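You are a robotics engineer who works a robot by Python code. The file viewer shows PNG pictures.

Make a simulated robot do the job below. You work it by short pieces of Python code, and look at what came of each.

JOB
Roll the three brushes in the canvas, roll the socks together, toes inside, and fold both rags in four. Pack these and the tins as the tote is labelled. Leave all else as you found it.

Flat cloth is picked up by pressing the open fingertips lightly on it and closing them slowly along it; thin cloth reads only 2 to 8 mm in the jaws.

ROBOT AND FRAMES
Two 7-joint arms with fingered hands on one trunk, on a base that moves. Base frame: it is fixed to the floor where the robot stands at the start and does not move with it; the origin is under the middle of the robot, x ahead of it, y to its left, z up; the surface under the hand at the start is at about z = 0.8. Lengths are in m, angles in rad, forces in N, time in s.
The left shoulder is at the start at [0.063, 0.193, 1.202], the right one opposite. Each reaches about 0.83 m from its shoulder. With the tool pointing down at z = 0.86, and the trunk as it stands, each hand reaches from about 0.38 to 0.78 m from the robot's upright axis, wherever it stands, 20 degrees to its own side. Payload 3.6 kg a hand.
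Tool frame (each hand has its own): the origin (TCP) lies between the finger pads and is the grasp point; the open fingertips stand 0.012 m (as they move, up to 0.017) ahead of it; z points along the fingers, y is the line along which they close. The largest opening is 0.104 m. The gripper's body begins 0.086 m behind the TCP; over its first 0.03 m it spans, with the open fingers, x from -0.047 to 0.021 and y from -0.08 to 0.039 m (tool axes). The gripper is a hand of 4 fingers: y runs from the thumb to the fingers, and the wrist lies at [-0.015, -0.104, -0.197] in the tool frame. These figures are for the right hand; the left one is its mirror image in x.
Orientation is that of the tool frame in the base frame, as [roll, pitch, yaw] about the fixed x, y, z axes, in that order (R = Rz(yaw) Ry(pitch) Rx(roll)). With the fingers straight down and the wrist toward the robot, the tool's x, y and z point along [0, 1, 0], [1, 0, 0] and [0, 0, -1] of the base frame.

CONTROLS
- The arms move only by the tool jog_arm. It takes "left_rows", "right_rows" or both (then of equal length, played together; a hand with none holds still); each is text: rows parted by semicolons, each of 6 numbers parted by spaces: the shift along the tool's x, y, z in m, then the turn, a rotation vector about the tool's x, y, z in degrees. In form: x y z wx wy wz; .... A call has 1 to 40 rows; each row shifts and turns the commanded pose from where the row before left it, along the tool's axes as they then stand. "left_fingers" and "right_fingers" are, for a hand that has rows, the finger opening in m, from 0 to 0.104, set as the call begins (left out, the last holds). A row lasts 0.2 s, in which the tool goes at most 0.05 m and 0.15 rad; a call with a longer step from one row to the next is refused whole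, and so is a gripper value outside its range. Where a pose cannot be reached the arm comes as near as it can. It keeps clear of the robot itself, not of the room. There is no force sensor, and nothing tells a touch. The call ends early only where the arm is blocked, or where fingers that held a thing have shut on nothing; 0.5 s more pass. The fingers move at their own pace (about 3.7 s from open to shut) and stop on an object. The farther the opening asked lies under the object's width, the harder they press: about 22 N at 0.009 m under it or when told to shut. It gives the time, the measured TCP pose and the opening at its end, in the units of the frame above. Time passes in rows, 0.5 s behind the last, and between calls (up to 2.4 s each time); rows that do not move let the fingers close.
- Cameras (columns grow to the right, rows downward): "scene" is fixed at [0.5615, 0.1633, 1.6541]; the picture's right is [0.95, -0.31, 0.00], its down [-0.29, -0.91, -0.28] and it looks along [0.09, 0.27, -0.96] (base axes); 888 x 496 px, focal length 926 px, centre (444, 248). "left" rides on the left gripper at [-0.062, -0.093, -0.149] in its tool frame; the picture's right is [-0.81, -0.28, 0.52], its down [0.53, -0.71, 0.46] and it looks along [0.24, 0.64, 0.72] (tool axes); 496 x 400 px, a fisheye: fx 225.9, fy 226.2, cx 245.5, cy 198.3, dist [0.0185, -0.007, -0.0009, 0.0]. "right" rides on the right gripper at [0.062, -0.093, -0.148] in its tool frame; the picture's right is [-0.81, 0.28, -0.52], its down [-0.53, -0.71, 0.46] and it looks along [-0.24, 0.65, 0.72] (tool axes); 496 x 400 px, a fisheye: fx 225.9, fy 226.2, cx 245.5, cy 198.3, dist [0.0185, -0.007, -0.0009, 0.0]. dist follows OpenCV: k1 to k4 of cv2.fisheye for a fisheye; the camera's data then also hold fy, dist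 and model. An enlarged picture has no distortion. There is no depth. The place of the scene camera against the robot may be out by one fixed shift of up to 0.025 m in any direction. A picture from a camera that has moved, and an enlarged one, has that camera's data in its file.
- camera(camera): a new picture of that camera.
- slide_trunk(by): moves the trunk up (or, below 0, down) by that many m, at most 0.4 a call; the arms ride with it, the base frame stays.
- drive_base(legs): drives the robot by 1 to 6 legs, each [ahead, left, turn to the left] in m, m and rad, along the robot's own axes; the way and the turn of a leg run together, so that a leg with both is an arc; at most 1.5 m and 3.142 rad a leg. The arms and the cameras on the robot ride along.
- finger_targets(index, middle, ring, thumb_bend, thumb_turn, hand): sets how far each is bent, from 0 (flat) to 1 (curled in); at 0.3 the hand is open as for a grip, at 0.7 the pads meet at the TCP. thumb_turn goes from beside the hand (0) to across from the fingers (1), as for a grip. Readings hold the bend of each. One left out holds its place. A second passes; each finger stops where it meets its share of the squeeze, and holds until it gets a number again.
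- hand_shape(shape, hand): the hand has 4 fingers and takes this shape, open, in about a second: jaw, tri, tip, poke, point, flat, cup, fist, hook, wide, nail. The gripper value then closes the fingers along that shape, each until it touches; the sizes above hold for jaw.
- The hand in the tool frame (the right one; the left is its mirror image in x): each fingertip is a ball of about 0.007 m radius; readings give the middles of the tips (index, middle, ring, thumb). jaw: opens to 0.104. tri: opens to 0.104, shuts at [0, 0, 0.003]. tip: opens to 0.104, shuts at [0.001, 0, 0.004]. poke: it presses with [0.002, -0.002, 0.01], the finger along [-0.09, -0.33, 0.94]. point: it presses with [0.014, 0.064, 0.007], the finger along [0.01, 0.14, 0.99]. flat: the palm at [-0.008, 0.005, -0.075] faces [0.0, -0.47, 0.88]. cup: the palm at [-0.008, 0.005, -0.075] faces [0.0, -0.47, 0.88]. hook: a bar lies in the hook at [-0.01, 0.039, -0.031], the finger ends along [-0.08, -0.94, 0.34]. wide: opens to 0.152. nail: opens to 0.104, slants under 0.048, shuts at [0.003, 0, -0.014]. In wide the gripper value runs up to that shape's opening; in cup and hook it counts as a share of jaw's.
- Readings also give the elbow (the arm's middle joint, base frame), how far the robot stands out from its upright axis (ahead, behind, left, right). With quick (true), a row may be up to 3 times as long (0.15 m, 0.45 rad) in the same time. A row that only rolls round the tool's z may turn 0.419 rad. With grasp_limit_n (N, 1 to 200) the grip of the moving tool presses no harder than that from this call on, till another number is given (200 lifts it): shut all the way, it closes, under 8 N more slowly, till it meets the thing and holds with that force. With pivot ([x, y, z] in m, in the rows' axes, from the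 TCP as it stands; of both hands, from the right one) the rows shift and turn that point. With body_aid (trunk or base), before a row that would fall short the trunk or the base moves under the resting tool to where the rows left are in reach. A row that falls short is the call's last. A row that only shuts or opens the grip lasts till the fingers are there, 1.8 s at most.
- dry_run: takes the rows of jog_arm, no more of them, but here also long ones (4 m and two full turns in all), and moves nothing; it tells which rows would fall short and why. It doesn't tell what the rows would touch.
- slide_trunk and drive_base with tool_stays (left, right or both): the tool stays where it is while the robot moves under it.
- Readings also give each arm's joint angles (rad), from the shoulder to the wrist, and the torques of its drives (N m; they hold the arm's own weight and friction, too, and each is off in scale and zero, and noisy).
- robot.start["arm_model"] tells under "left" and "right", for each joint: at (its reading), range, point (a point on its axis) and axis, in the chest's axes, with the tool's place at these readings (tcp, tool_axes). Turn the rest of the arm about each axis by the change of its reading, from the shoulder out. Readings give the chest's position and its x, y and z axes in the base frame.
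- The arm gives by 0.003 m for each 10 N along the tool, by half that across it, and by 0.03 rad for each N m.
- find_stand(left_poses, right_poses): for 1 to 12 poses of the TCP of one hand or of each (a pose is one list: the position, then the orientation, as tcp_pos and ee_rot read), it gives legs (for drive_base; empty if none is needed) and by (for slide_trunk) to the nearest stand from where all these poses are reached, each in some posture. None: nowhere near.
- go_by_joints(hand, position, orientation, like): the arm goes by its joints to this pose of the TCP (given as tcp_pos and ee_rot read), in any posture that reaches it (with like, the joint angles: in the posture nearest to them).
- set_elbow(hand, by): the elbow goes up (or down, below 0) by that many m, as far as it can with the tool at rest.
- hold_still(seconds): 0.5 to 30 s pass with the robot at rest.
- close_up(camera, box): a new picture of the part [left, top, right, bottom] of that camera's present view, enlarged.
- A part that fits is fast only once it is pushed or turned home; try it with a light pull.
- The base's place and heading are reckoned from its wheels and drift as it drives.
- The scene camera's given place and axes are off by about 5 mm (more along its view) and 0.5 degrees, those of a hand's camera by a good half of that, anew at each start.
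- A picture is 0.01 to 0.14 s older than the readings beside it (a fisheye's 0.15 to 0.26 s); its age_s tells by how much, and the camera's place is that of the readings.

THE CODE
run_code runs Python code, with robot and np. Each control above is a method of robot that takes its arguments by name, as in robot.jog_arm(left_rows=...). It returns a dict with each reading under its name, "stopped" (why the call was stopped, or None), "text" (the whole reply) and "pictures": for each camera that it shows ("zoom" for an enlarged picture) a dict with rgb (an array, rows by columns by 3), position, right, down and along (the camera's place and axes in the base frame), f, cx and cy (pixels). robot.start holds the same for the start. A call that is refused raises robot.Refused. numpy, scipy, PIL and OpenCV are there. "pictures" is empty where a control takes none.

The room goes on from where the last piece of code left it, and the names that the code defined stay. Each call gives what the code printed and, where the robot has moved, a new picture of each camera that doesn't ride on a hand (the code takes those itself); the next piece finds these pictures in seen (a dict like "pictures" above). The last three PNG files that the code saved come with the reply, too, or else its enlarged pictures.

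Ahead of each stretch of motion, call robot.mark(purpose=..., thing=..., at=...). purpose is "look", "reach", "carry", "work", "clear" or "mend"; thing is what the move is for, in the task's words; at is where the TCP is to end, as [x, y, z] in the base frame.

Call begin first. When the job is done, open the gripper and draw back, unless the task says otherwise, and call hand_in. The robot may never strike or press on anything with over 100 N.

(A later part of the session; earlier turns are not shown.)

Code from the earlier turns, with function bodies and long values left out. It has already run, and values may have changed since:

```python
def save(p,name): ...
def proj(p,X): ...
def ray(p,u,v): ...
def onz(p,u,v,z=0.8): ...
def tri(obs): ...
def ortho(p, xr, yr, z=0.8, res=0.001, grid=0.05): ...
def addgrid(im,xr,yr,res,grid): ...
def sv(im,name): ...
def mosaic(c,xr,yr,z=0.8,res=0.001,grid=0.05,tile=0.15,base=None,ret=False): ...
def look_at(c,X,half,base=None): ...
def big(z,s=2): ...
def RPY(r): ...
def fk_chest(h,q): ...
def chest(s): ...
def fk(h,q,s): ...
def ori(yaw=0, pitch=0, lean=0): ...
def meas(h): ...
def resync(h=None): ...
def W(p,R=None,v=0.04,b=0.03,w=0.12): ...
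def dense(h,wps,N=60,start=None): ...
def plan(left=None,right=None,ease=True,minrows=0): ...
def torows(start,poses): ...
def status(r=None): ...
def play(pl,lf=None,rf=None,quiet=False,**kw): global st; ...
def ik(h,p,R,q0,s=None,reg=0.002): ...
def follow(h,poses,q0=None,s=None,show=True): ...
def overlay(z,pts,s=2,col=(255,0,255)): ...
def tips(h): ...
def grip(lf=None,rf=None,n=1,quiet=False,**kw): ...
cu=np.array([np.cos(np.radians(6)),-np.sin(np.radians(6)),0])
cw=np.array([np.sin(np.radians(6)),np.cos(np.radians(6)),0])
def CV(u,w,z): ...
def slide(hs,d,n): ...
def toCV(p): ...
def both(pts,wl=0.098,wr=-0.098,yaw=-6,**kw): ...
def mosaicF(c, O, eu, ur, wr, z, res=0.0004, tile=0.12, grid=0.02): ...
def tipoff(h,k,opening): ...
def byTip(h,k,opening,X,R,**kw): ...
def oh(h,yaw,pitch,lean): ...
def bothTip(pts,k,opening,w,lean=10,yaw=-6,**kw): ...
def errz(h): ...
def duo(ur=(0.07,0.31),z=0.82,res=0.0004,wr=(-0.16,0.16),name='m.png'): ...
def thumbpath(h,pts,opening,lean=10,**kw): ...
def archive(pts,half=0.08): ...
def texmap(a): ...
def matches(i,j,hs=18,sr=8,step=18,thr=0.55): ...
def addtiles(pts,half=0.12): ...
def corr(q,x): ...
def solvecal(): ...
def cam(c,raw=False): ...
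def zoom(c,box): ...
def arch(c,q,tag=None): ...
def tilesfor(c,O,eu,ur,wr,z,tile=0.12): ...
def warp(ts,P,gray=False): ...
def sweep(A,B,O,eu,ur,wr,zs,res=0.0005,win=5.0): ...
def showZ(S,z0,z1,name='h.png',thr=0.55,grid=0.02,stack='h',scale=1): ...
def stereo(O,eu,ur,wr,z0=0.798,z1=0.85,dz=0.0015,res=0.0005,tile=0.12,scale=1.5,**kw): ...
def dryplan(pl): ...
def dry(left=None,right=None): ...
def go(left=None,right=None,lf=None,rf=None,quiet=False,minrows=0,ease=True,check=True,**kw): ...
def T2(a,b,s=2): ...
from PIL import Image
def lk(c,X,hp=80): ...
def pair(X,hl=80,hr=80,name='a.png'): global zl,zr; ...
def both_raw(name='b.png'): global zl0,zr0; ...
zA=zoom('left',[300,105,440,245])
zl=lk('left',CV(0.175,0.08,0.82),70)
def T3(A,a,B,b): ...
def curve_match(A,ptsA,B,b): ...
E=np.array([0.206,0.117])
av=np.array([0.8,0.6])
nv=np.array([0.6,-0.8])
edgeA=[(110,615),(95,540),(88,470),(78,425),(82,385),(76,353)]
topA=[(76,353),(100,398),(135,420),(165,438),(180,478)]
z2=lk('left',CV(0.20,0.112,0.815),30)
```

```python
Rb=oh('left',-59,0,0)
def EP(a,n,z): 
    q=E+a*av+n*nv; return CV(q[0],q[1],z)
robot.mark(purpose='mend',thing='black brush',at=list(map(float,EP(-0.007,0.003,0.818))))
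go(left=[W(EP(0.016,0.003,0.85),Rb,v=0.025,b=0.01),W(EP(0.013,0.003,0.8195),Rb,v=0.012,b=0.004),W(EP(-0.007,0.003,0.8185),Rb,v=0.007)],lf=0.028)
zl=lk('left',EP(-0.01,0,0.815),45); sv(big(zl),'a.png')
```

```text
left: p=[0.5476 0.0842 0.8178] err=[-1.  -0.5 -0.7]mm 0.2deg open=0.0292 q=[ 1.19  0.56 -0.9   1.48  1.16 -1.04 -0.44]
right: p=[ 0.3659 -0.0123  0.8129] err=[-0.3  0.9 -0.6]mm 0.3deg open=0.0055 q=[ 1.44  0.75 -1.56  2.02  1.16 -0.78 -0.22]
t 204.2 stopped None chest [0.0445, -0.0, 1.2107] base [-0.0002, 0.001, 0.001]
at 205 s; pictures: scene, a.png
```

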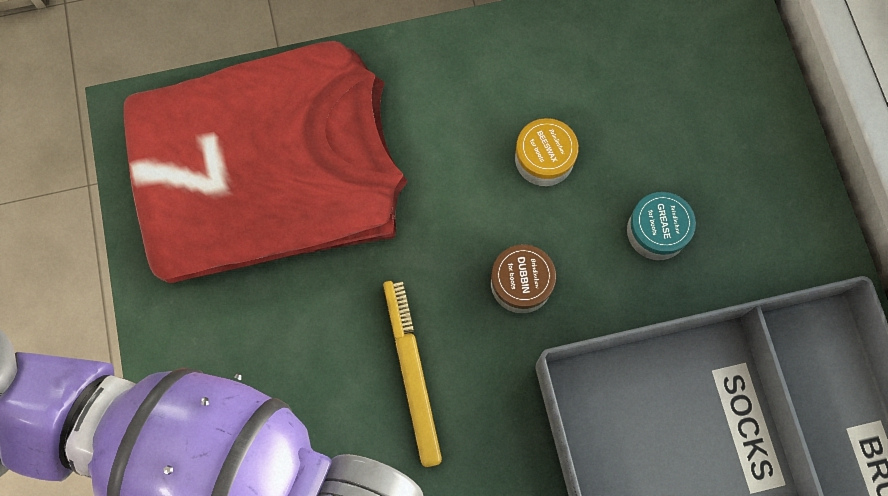

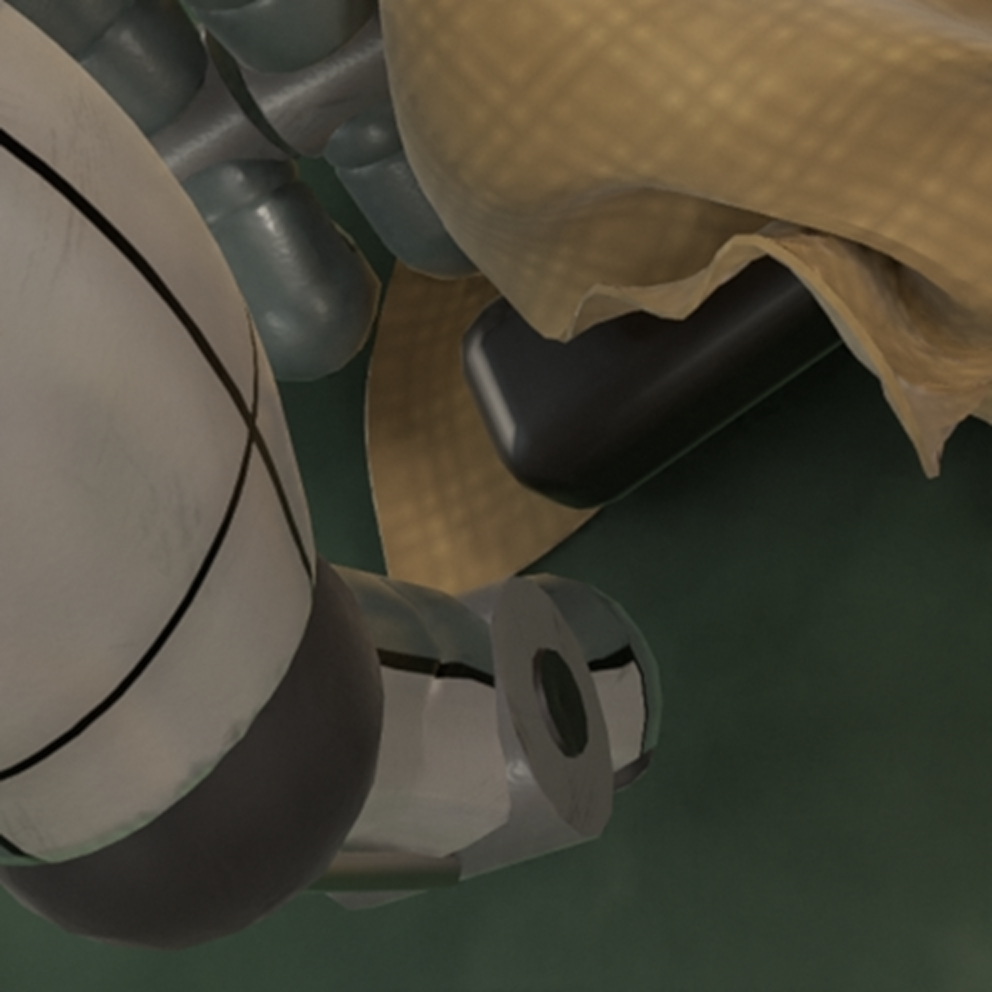

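```python
for a,b in [((358,512),(512,447)),((385,390),(468,335))]:
    r_=T3(z2,a,zl,b); print(r_,(r_[0][:2]-E)@av,(r_[0][:2]-E)@nv)
    r_=T3(zA,(157,544) if a[0]==358 else (165,512),zl,b); print('  ',r_,(r_[0][:2]-E)@av,(r_[0][:2]-E)@nv)
print({k:np.round(toCV(v),4) for k,v in tips('left').items()} if isinstance(tips('left'),dict) else [np.round(toCV(v),4) for v in tips('left')])
for zz in [0.815,0.82]:
  for p_ in [(600,505),(840,345),(640,400),(770,300)]:
    q=toCV(onz(zl,p_[0]/2,p_[1]/2,zz)); print(zz,p_,np.round([(q[:2]-E)@av,(q[:2]-E)@nv],4))
```

```text
(array([0.1924, 0.115 , 0.8317]), array([0.0059, 0.0059])) -0.012080000000000002 -0.006559999999999999
   (array([0.23  , 0.0989, 0.7629]), array([0.0023, 0.0023])) 0.008340000000000016 0.028880000000000017
(array([0.1946, 0.1079, 0.8348]), array([0.0044, 0.0044])) -0.014580000000000001 0.0004400000000000128
   (array([0.2272, 0.0937, 0.7795]), array([0.0036, 0.0036])) 0.00298000000000002 0.03136000000000001
[array([0.2097, 0.0891, 0.8143]), array([0.2217, 0.1001, 0.8136]), array([0.2367, 0.11  , 0.8179]), array([0.1871, 0.1275, 0.8149])]
0.815 (600, 505) [-0.0171 -0.0073]
0.815 (840, 345) [-0.0392 -0.0056]
0.815 (640, 400) [-0.0232 -0.0012]
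0.815 (770, 300) [-0.0357  0.0006]
0.82 (600, 505) [-0.0189 -0.0099]
0.82 (840, 345) [-0.0402 -0.0083]
0.82 (640, 400) [-0.0247 -0.0041]
0.82 (770, 300) [-0.0369 -0.0023]
at 205 s; pictures: none, as the robot has not moved
```

```python
go(left=[W(EP(-0.016,0.002,0.8185),Rb,v=0.005)],quiet=True)
z3=lk('left',EP(-0.02,0,0.815),45)
grip(lf=0.0,n=1,grasp_limit_n=6)
zl=lk('left',EP(-0.02,0,0.815),45)
Image.fromarray(np.hstack([np.array(big(z3)),np.array(big(zl))]).astype(np.uint8)).save('a.png')
```

```text
left: p=[0.5395 0.0805 0.8176] err=[-0.9 -0.4 -0.9]mm 0.2deg open=0.0086 q=[ 1.18  0.57 -0.9   1.52  1.14 -1.04 -0.4 ]
right: p=[ 0.3656 -0.0123  0.8129] err=[-0.6  0.9 -0.6]mm 0.3deg open=0.0 q=[ 1.44  0.75 -1.56  2.02  1.16 -0.78 -0.22]
t 210.9 stopped None chest [0.0444, -0.0, 1.2107] base [-0.0002, 0.001, 0.001]
at 211 s; pictures: scene, a.png
```

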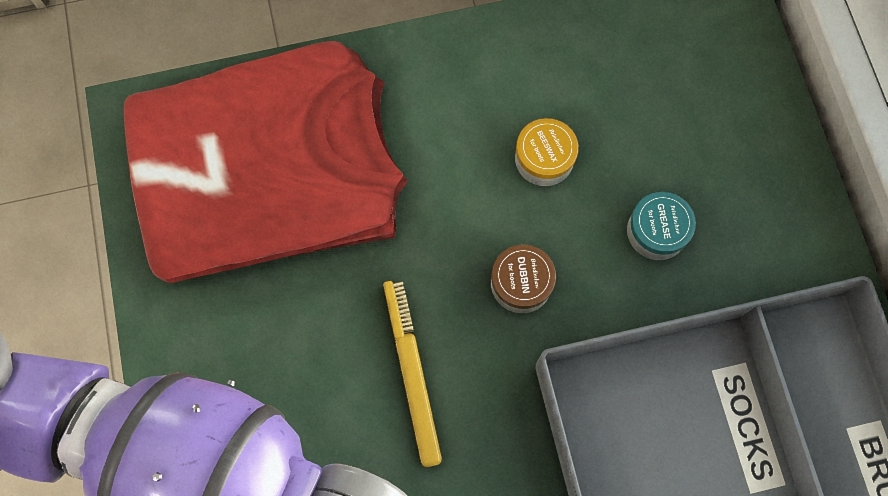

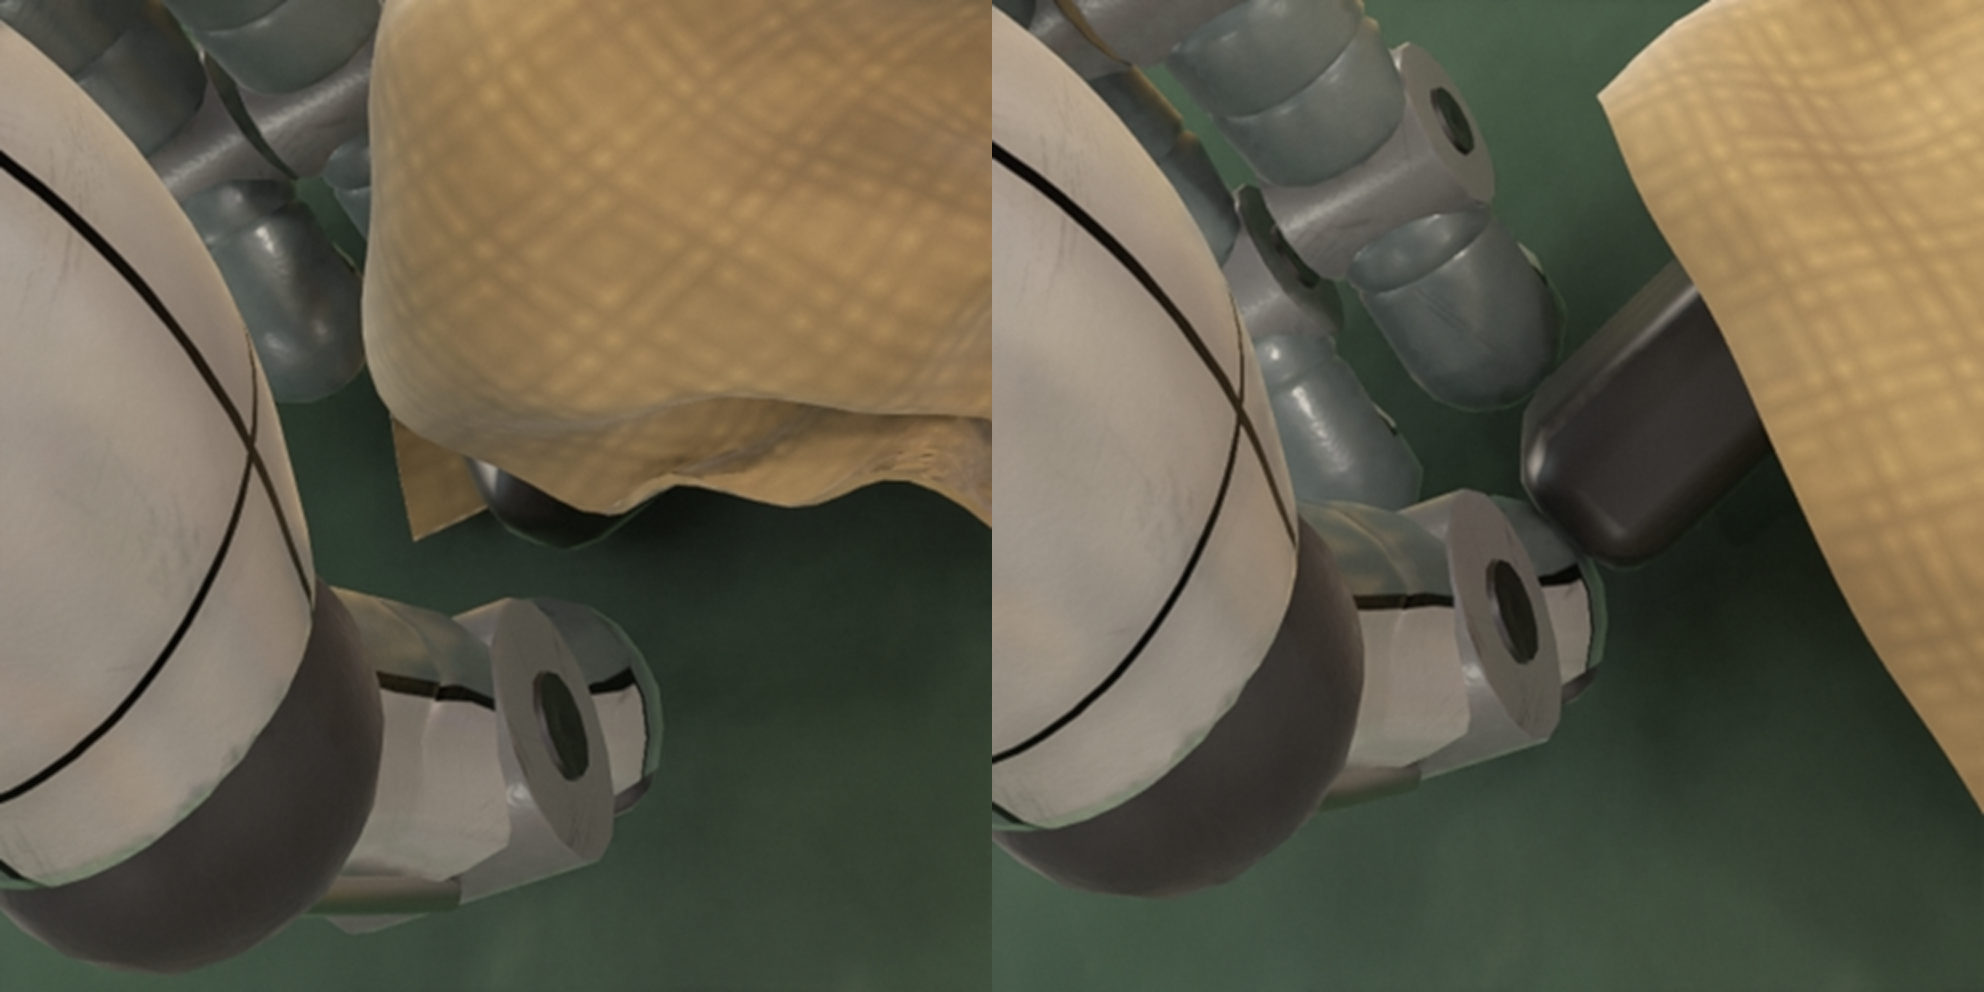

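```python
both_raw()
zl=lk('left',CV(0.11,0.05,0.82),95); sv(big(zl),'a.png'); status()
```

```text
left: p=[0.5395 0.0805 0.8176] err=[-0.9 -0.4 -0.9]mm 0.2deg open=0.0086 q=[ 1.18  0.57 -0.9   1.52  1.14 -1.04 -0.4 ]
right: p=[ 0.3656 -0.0123  0.8129] err=[-0.6  0.9 -0.6]mm 0.3deg open=0.0 q=[ 1.44  0.75 -1.56  2.02  1.16 -0.78 -0.22]
t 210.9 stopped None chest [0.0444, -0.0, 1.2107] base [-0.0002, 0.001, 0.001]
at 215 s; pictures: b.png, a.png
```

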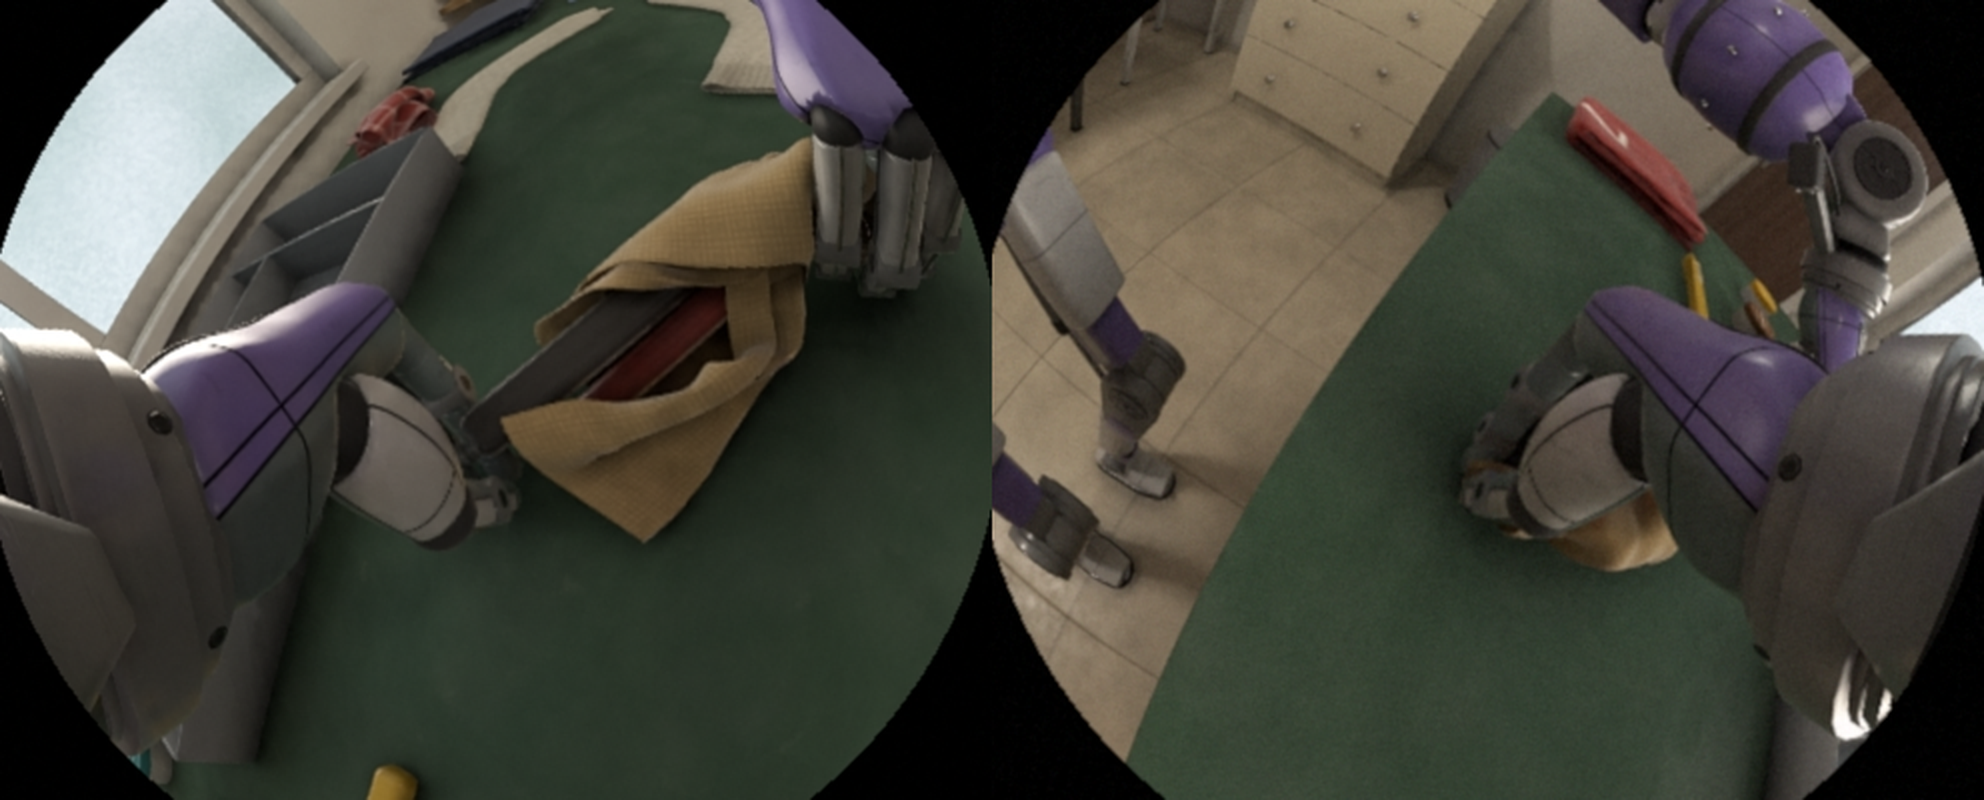

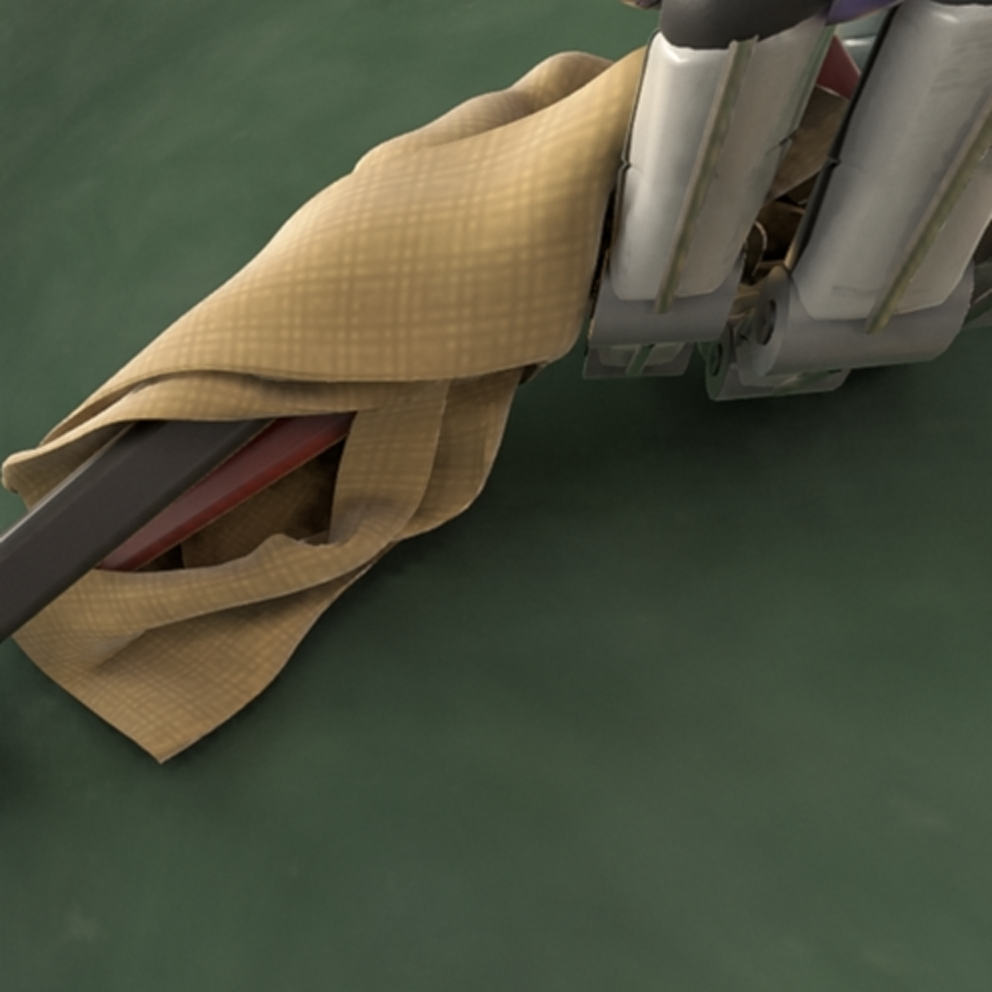

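```python
st=robot.hold_still(seconds=3)
both_raw()
zl=lk('left',CV(0.13,0.065,0.82),95); sv(big(zl),'a.png'); status()
```

```text
left: p=[0.5395 0.0804 0.8176] err=[-0.9 -0.5 -0.9]mm 0.2deg open=0.0008 q=[ 1.18  0.57 -0.9   1.52  1.14 -1.04 -0.4 ]
right: p=[ 0.3657 -0.0123  0.8129] err=[-0.5  0.9 -0.6]mm 0.3deg open=0.0 q=[ 1.44  0.75 -1.56  2.02  1.16 -0.78 -0.22]
t 218.2 stopped None chest [0.0444, -0.0, 1.2107] base [-0.0002, 0.001, 0.001]
at 220 s; pictures: scene, b.png, a.png
```

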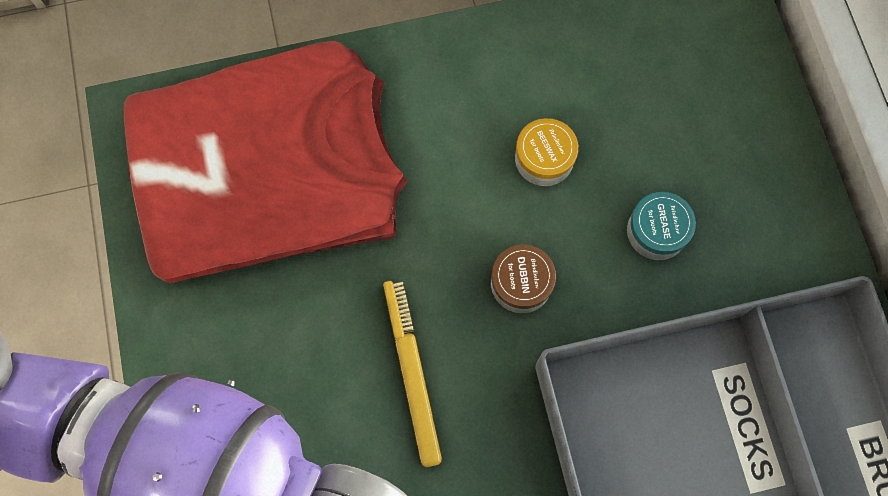

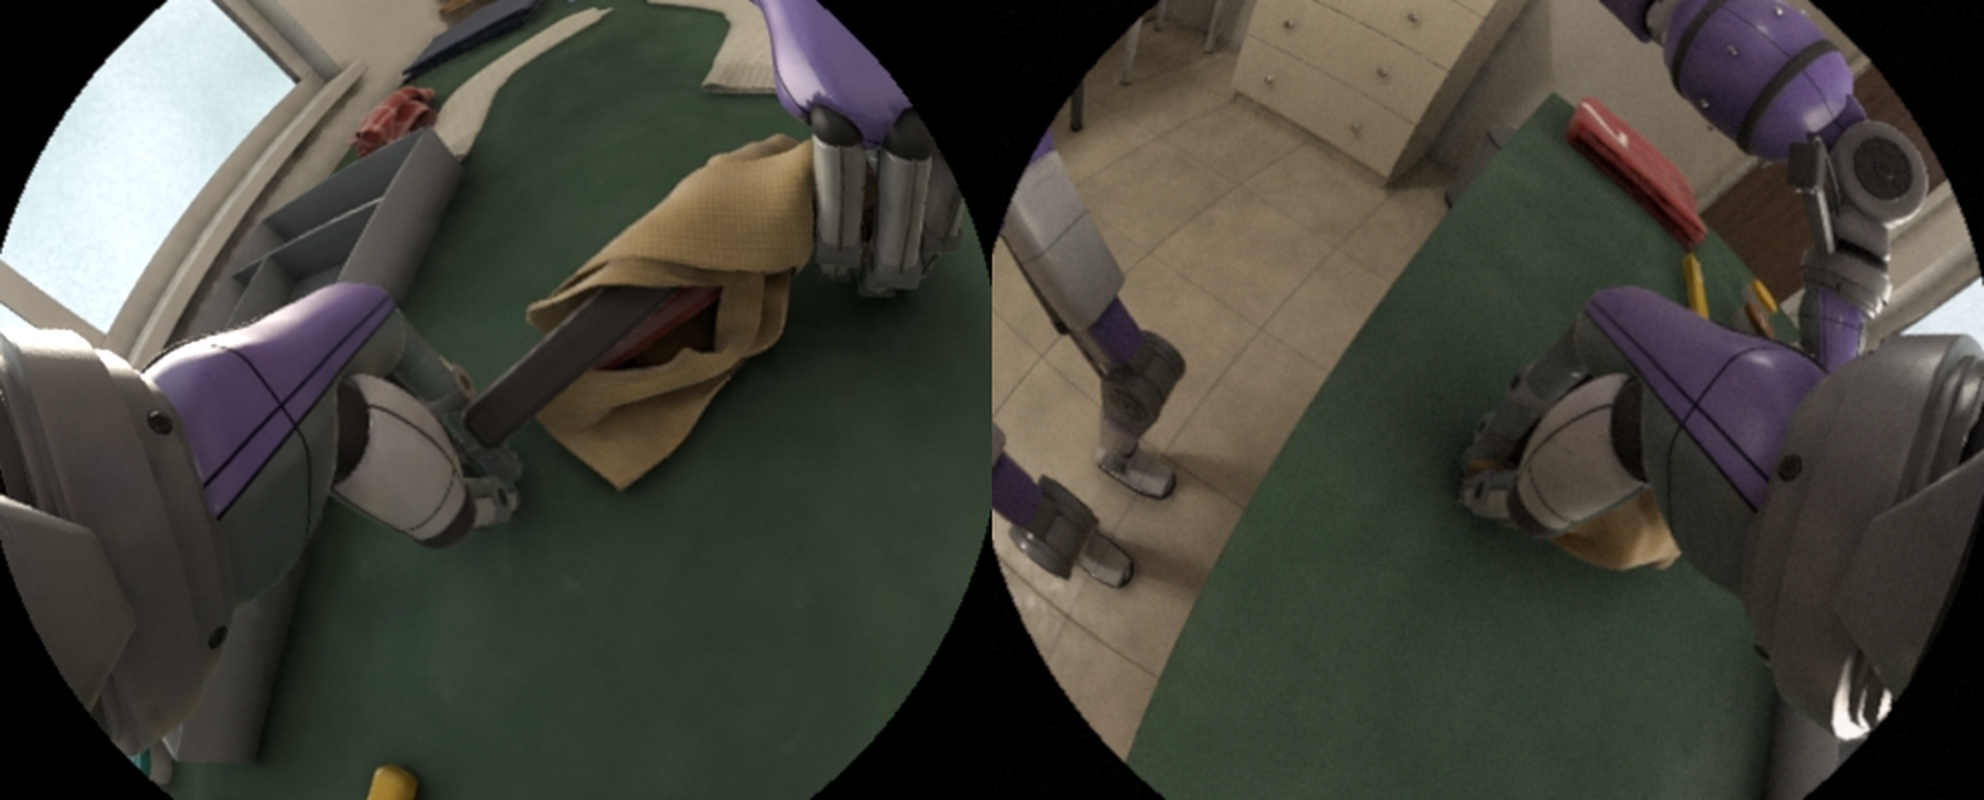

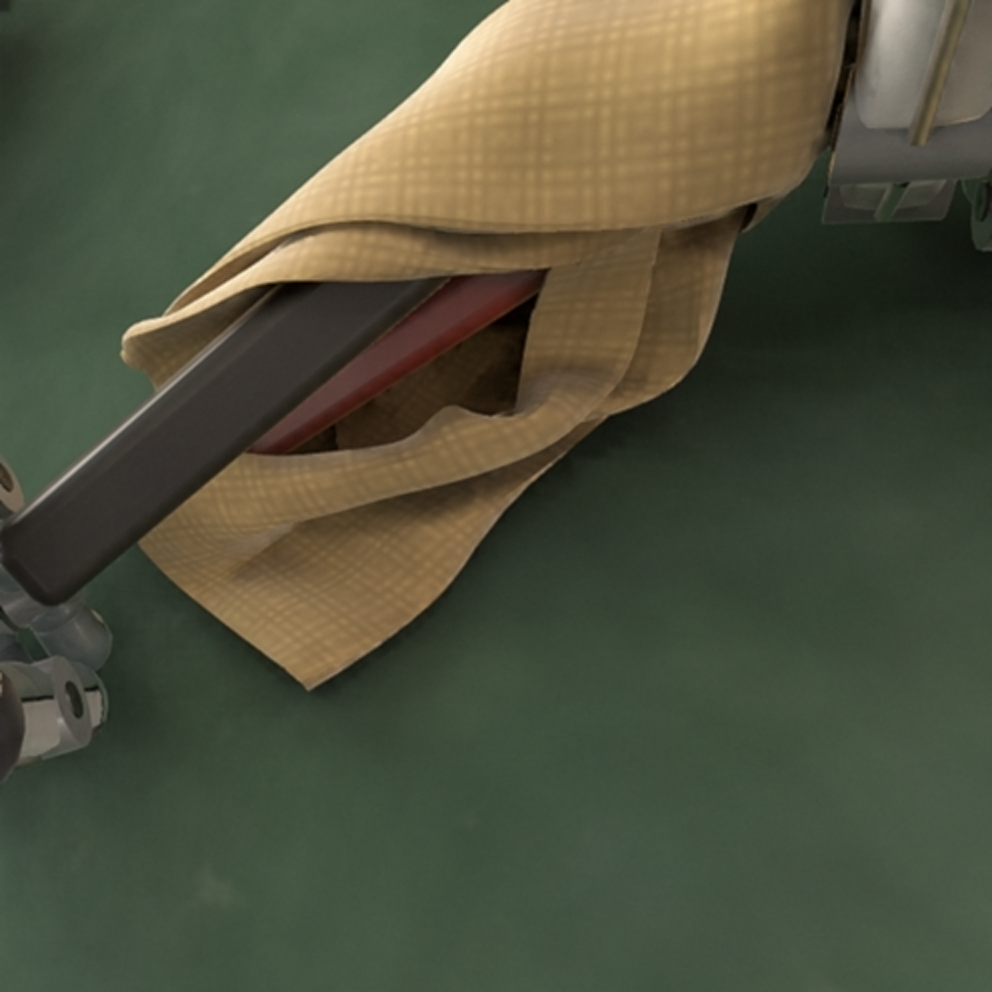

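```python
def rayd(p,u,v):
    X=onz(p,u,v,0.8); d=X-np.array(p['position']); return d/np.linalg.norm(d)
def bywidth(p,a,b,wd):
    da=rayd(p,a[0]/2,a[1]/2); db=rayd(p,b[0]/2,b[1]/2)
    ang_=np.arccos(np.clip(da@db,-1,1)); m=(da+db); m/=np.linalg.norm(m)
    return np.array(p['position'])+m*wd/ang_
for wd in [0.016,0.0175,0.019]:
    print(wd,np.round(toCV(bywidth(zl,(20,508),(92,578),wd)),4),np.round(toCV(bywidth(zl,(262,292),(335,372),wd)),4))
print(np.round(toCV(np.array(zl['position'])),3),[np.round(toCV(v),4) for v in tips('left')])
zA=zl
```

```text
0.016 [0.1676 0.0955 0.8638] [0.1329 0.0613 0.8671]
0.0175 [0.1751 0.0913 0.8542] [0.1371 0.0539 0.8577]
0.019 [0.1825 0.0871 0.8445] [0.1413 0.0464 0.8483]
[0.088 0.141 0.967] [array([0.1909, 0.0984, 0.815 ]), array([0.203 , 0.11  , 0.8152]), array([0.2178, 0.1201, 0.8165]), array([0.1894, 0.1104, 0.8158])]
at 220 s; pictures: none, as the robot has not moved
```

```python
Rb=oh('left',-51,0,0)
robot.mark(purpose='mend',thing='black brush',at=list(map(float,CV(0.155,0.068,0.853))))
go(left=[W(CV(0.205,0.118,0.835),oh('left',-57,0,0),v=0.02,b=0.01),W(CV(0.20,0.113,0.885),Rb,v=0.025,b=0.02),W(CV(0.162,0.075,0.888),Rb,v=0.025)],lf=0.045)
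zl=lk('left',CV(0.14,0.055,0.85),85); sv(big(zl),'a.png'); both_raw()
```

```text
left: p=[0.5043 0.0533 0.8877] err=[-0.7 -0.4 -0.3]mm 0.3deg open=0.0441 q=[ 1.2   0.61 -0.88  1.85  0.96 -1.21  0.03]
right: p=[ 0.3657 -0.0123  0.8129] err=[-0.5  0.9 -0.6]mm 0.3deg open=0.0 q=[ 1.44  0.75 -1.56  2.02  1.16 -0.78 -0.22]
t 221.5 stopped None chest [0.0443, -0.0, 1.2107] base [-0.0002, 0.001, 0.001]
at 223 s; pictures: scene, a.png, b.png
```

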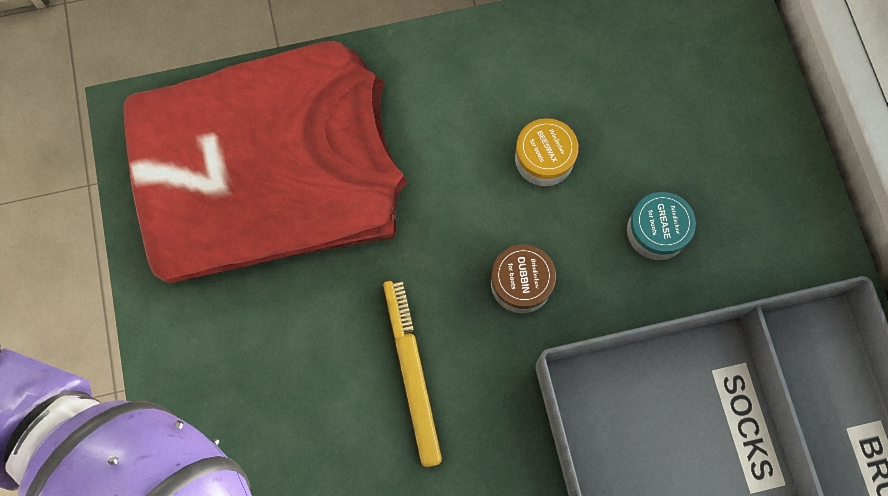

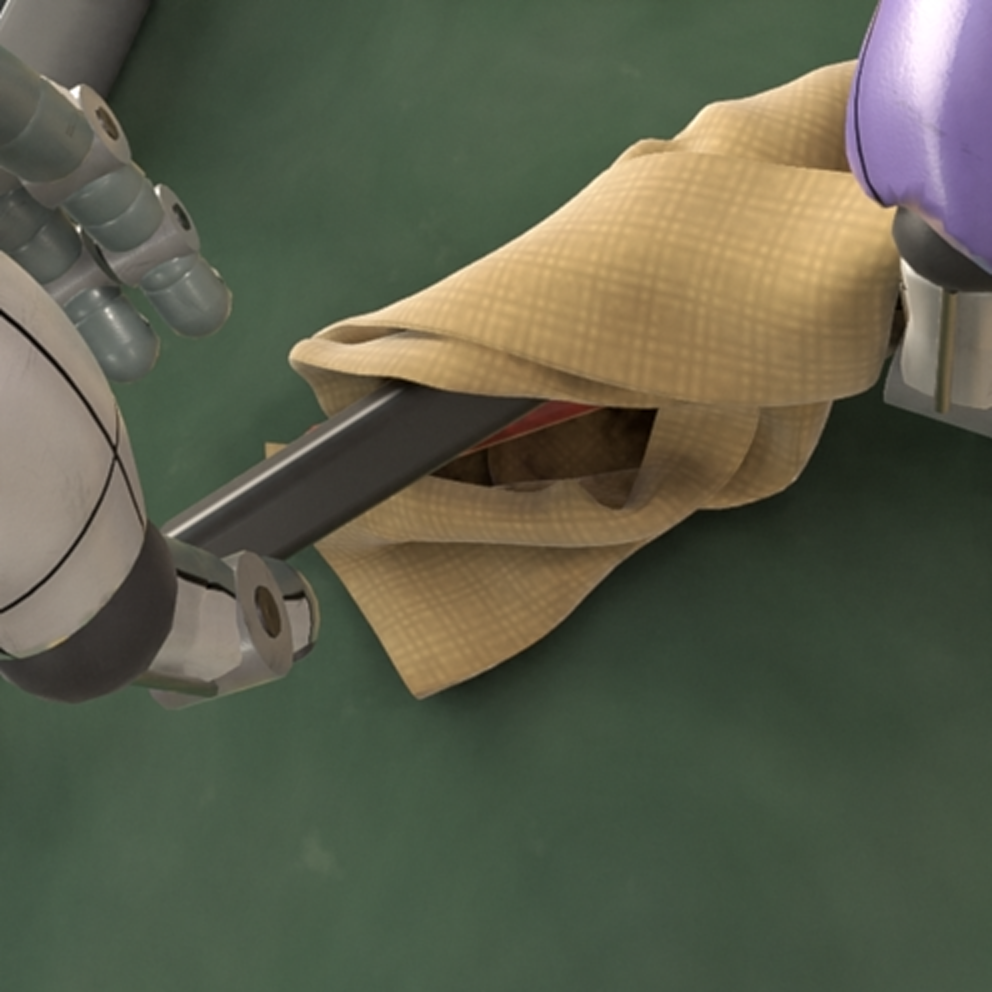

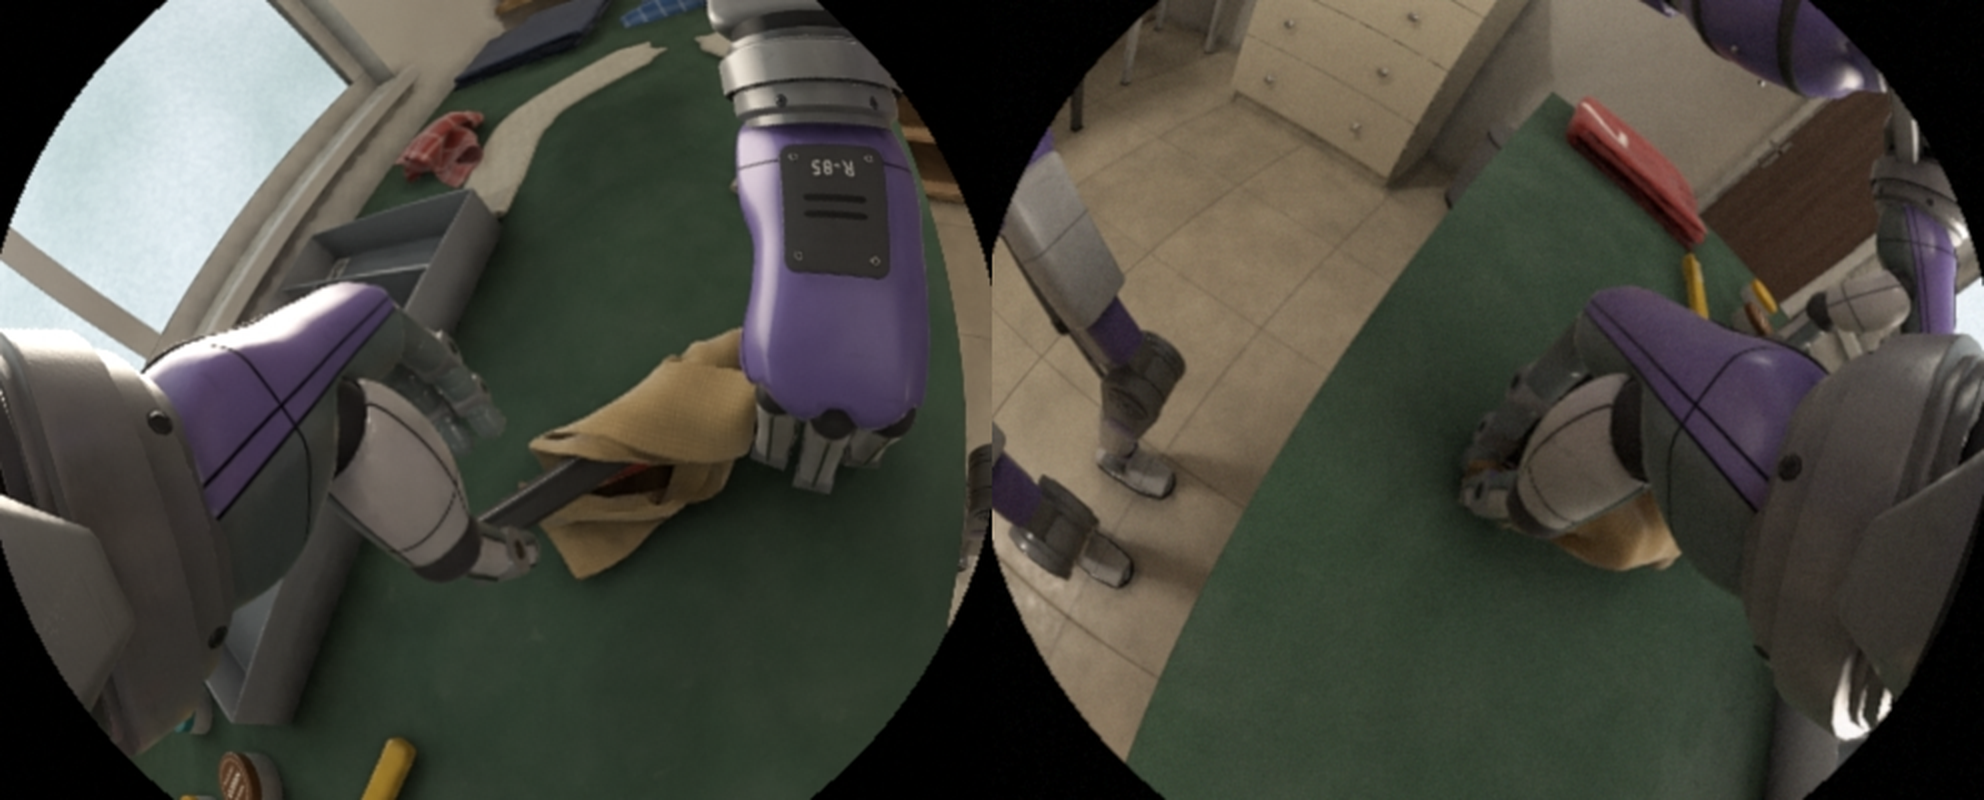

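```python
def plane(p,a,b):
    n=np.cross(rayd(p,a[0]/2,a[1]/2),rayd(p,b[0]/2,b[1]/2)); n/=np.linalg.norm(n); return n,n@np.array(p['position'])
def line2(A,a0,a1,B,b0,b1):
    n,c=plane(A,a0,a1); out=[]
    for b in (b0,b1):
        d=rayd(B,b[0]/2,b[1]/2); o=np.array(B['position']); t_=(c-n@o)/(n@d); out.append(np.round(toCV(o+t_*d),4))
    return out
print(line2(zA,(56,543),(298,332),zl,(250,528),(430,418)))
for wd in [0.016,0.0175,0.019]:
    print(wd,np.round(toCV(bywidth(zl,(228,485),(275,565),wd)),4),np.round(toCV(bywidth(zl,(385,385),(438,468),wd)),4))
for a,b,n in [((122,350),(290,357),'far fold'),((310,688),(420,697),'corner'),((515,412),(630,505),'inner'),((680,385),(795,482),'x')]:
    print(n,T3(zA,a,zl,b))
```

```text
[array([0.1683, 0.0824, 0.853 ]), array([0.1386, 0.0524, 0.8553])]
0.016 [0.1568 0.083  0.8711] [0.1322 0.0589 0.8742]
0.0175 [0.1666 0.0819 0.8557] [0.1398 0.0556 0.8591]
0.019 [0.1765 0.0808 0.8402] [0.1473 0.0522 0.8439]
far fold (array([0.1781, 0.0451, 0.8471]), array([0.0001, 0.0001]))
corner (array([0.1421, 0.0994, 0.8106]), array([0.0001, 0.0001]))
inner (array([0.1088, 0.0522, 0.8274]), array([0.0006, 0.0006]))
x (array([0.0863, 0.0352, 0.807 ]), array([0.0003, 0.0003]))
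at 223 s; pictures: none, as the robot has not moved
```

```python
Gb=CV(0.160,0.074,0.856)
go(left=[W(Gb,Rb,v=0.012)],lf=0.031,minrows=4,quiet=True)
grip(lf=0.0,n=2,grasp_limit_n=9)
ab=(cu*0.707+cw*0.707); ab=np.r_[ab[:2],0]
go(left=[W(Gb+0.04*ab,Rb,v=0.01)])
zl=lk('left',CV(0.14,0.055,0.85),85); sv(big(zl),'a.png'); both_raw()
```

```text
left: p=[0.5024 0.0527 0.8551] err=[-0.5 -0.2 -0.9]mm 0.2deg open=0.0 q=[ 1.14  0.6  -0.9   1.81  0.92 -1.14 -0.  ]
right: p=[ 0.3657 -0.0123  0.8129] err=[-0.5  0.9 -0.6]mm 0.2deg open=0.0 q=[ 1.44  0.75 -1.56  2.02  1.16 -0.78 -0.22]
t 229.0 stopped None chest [0.0444, -0.0, 1.2107] base [-0.0002, 0.001, 0.001]
left: p=[0.5332 0.0776 0.8549] err=[-0.7 -0.4 -1.1]mm 0.2deg open=0.0 q=[ 1.18  0.61 -0.88  1.68  1.01 -1.11 -0.13]
right: p=[ 0.3657 -0.0123  0.8129] err=[-0.5  0.9 -0.6]mm 0.3deg open=0.0 q=[ 1.44  0.75 -1.56  2.02  1.16 -0.78 -0.22]
t 230.5 stopped None chest [0.0444, -0.0, 1.2107] base [-0.0002, 0.001, 0.001]
at 231 s; pictures: scene, a.png, b.png
```

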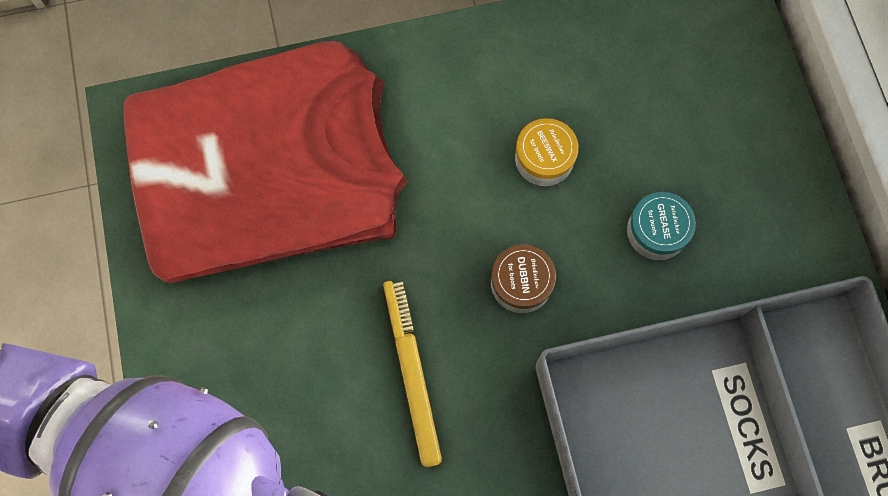

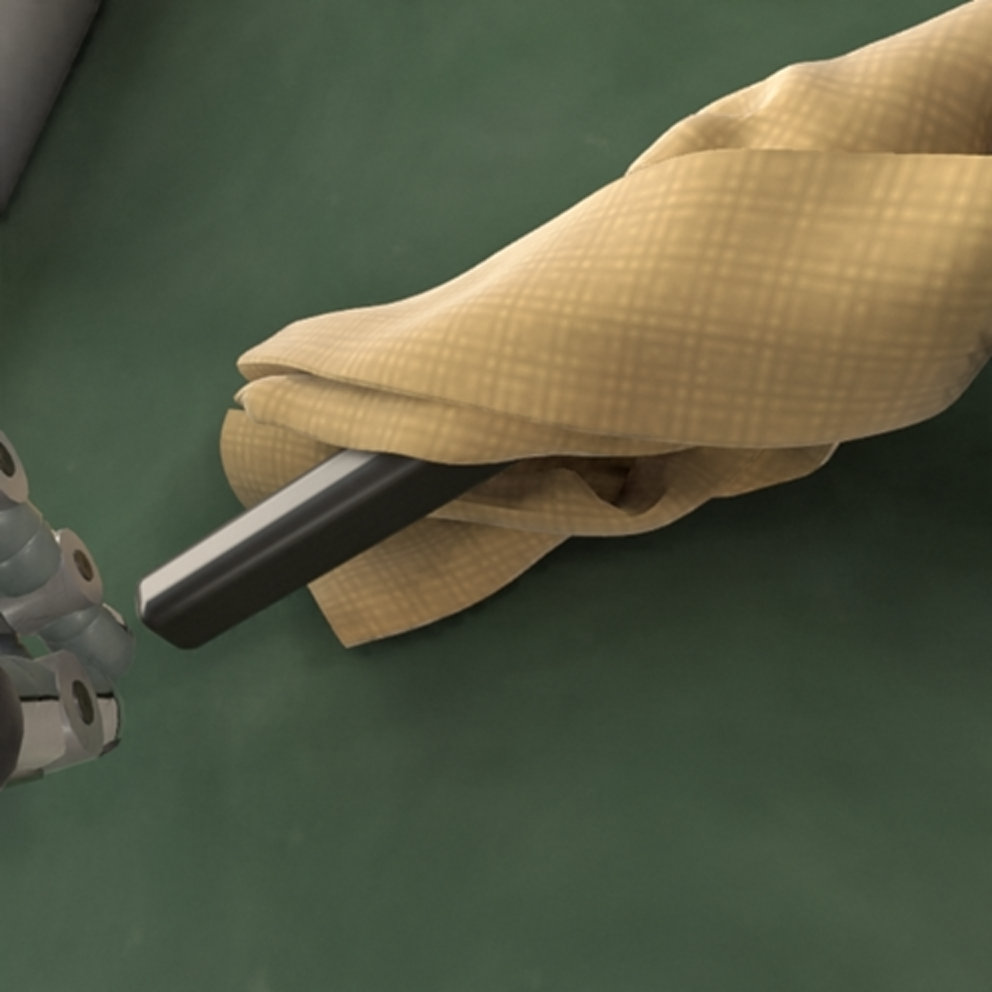

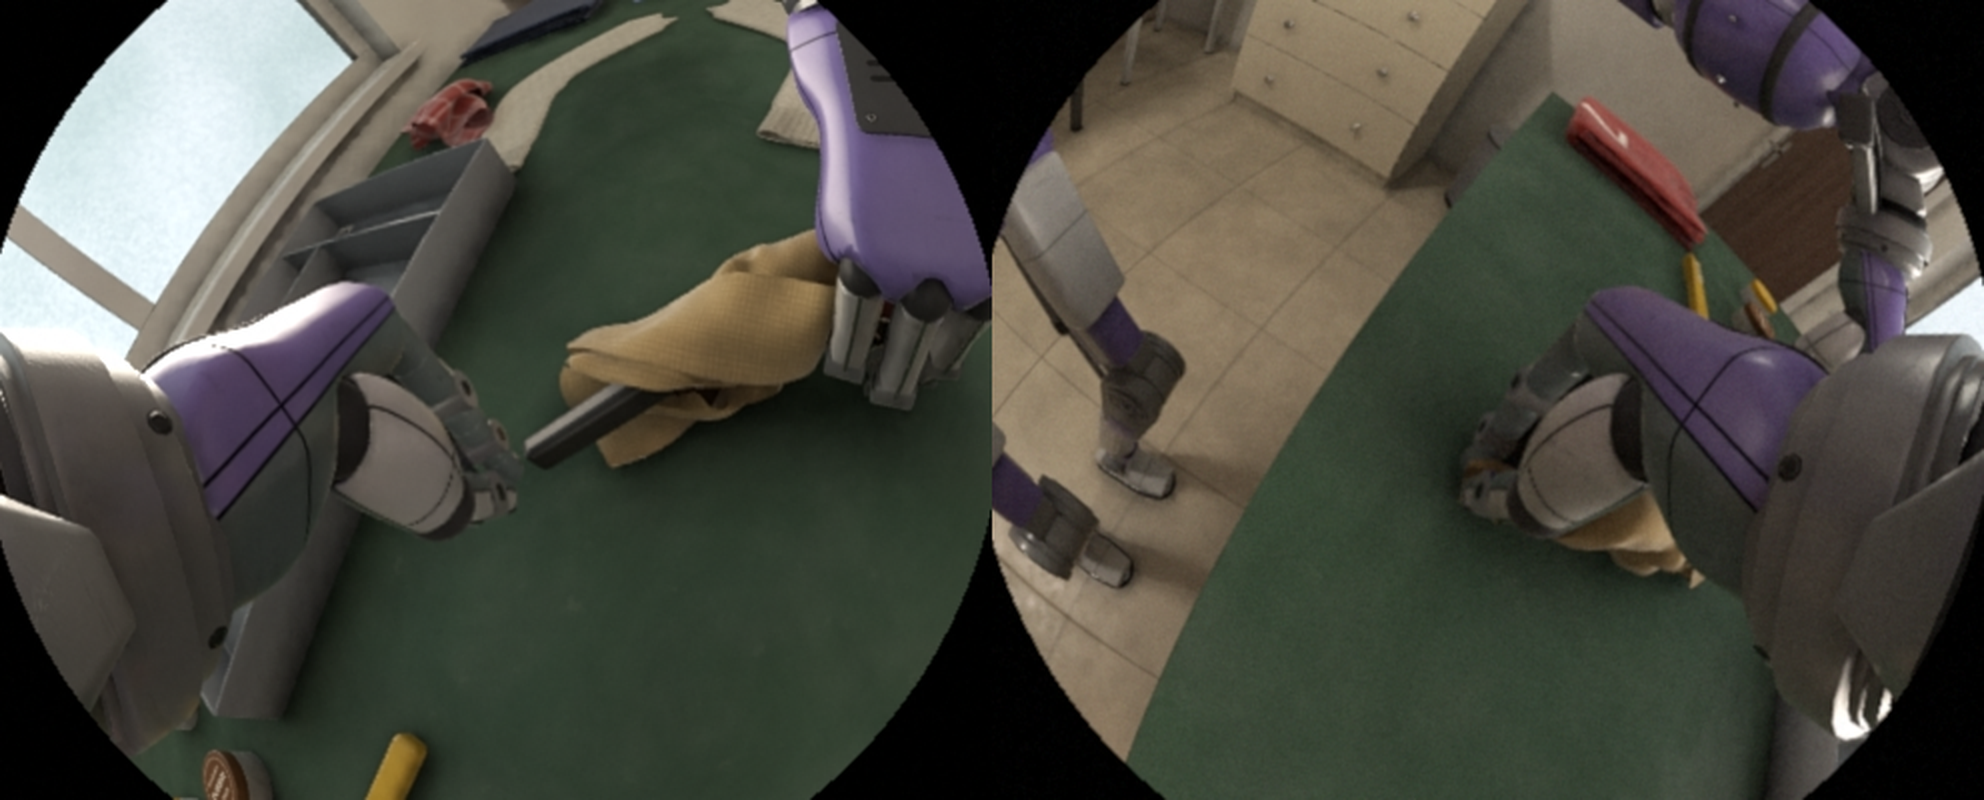

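```python
zA=zl
for wd in [0.016,0.0175,0.019]:
    print(wd,np.round(toCV(bywidth(zA,(165,568),(207,640),wd)),4),np.round(toCV(bywidth(zA,(345,450),(392,532),wd)),4))
go(left=[W(CV(0.178,0.092,0.875),Rb,v=0.012)],lf=0.04,minrows=5)
zl=lk('left',CV(0.14,0.055,0.84),75); sv(big(zl),'a.png')
```

```text
0.016 [0.1835 0.0772 0.8328] [0.1493 0.0537 0.8459]
0.0175 [0.1933 0.073  0.8168] [0.156  0.0473 0.831 ]
0.019 [0.2032 0.0688 0.8007] [0.1627 0.0408 0.8162]
left: p=[0.522  0.069  0.8747] err=[-0.6  0.1 -0.3]mm 0.2deg open=0.0378 q=[ 1.2   0.62 -0.87  1.76  0.99 -1.16 -0.06]
right: p=[ 0.3658 -0.0123  0.8129] err=[-0.4  0.9 -0.6]mm 0.2deg open=0.0 q=[ 1.44  0.75 -1.56  2.02  1.16 -0.78 -0.22]
t 231.9 stopped None chest [0.0444, -0.0, 1.2107] base [-0.0002, 0.001, 0.001]
at 232 s; pictures: scene, a.png
```

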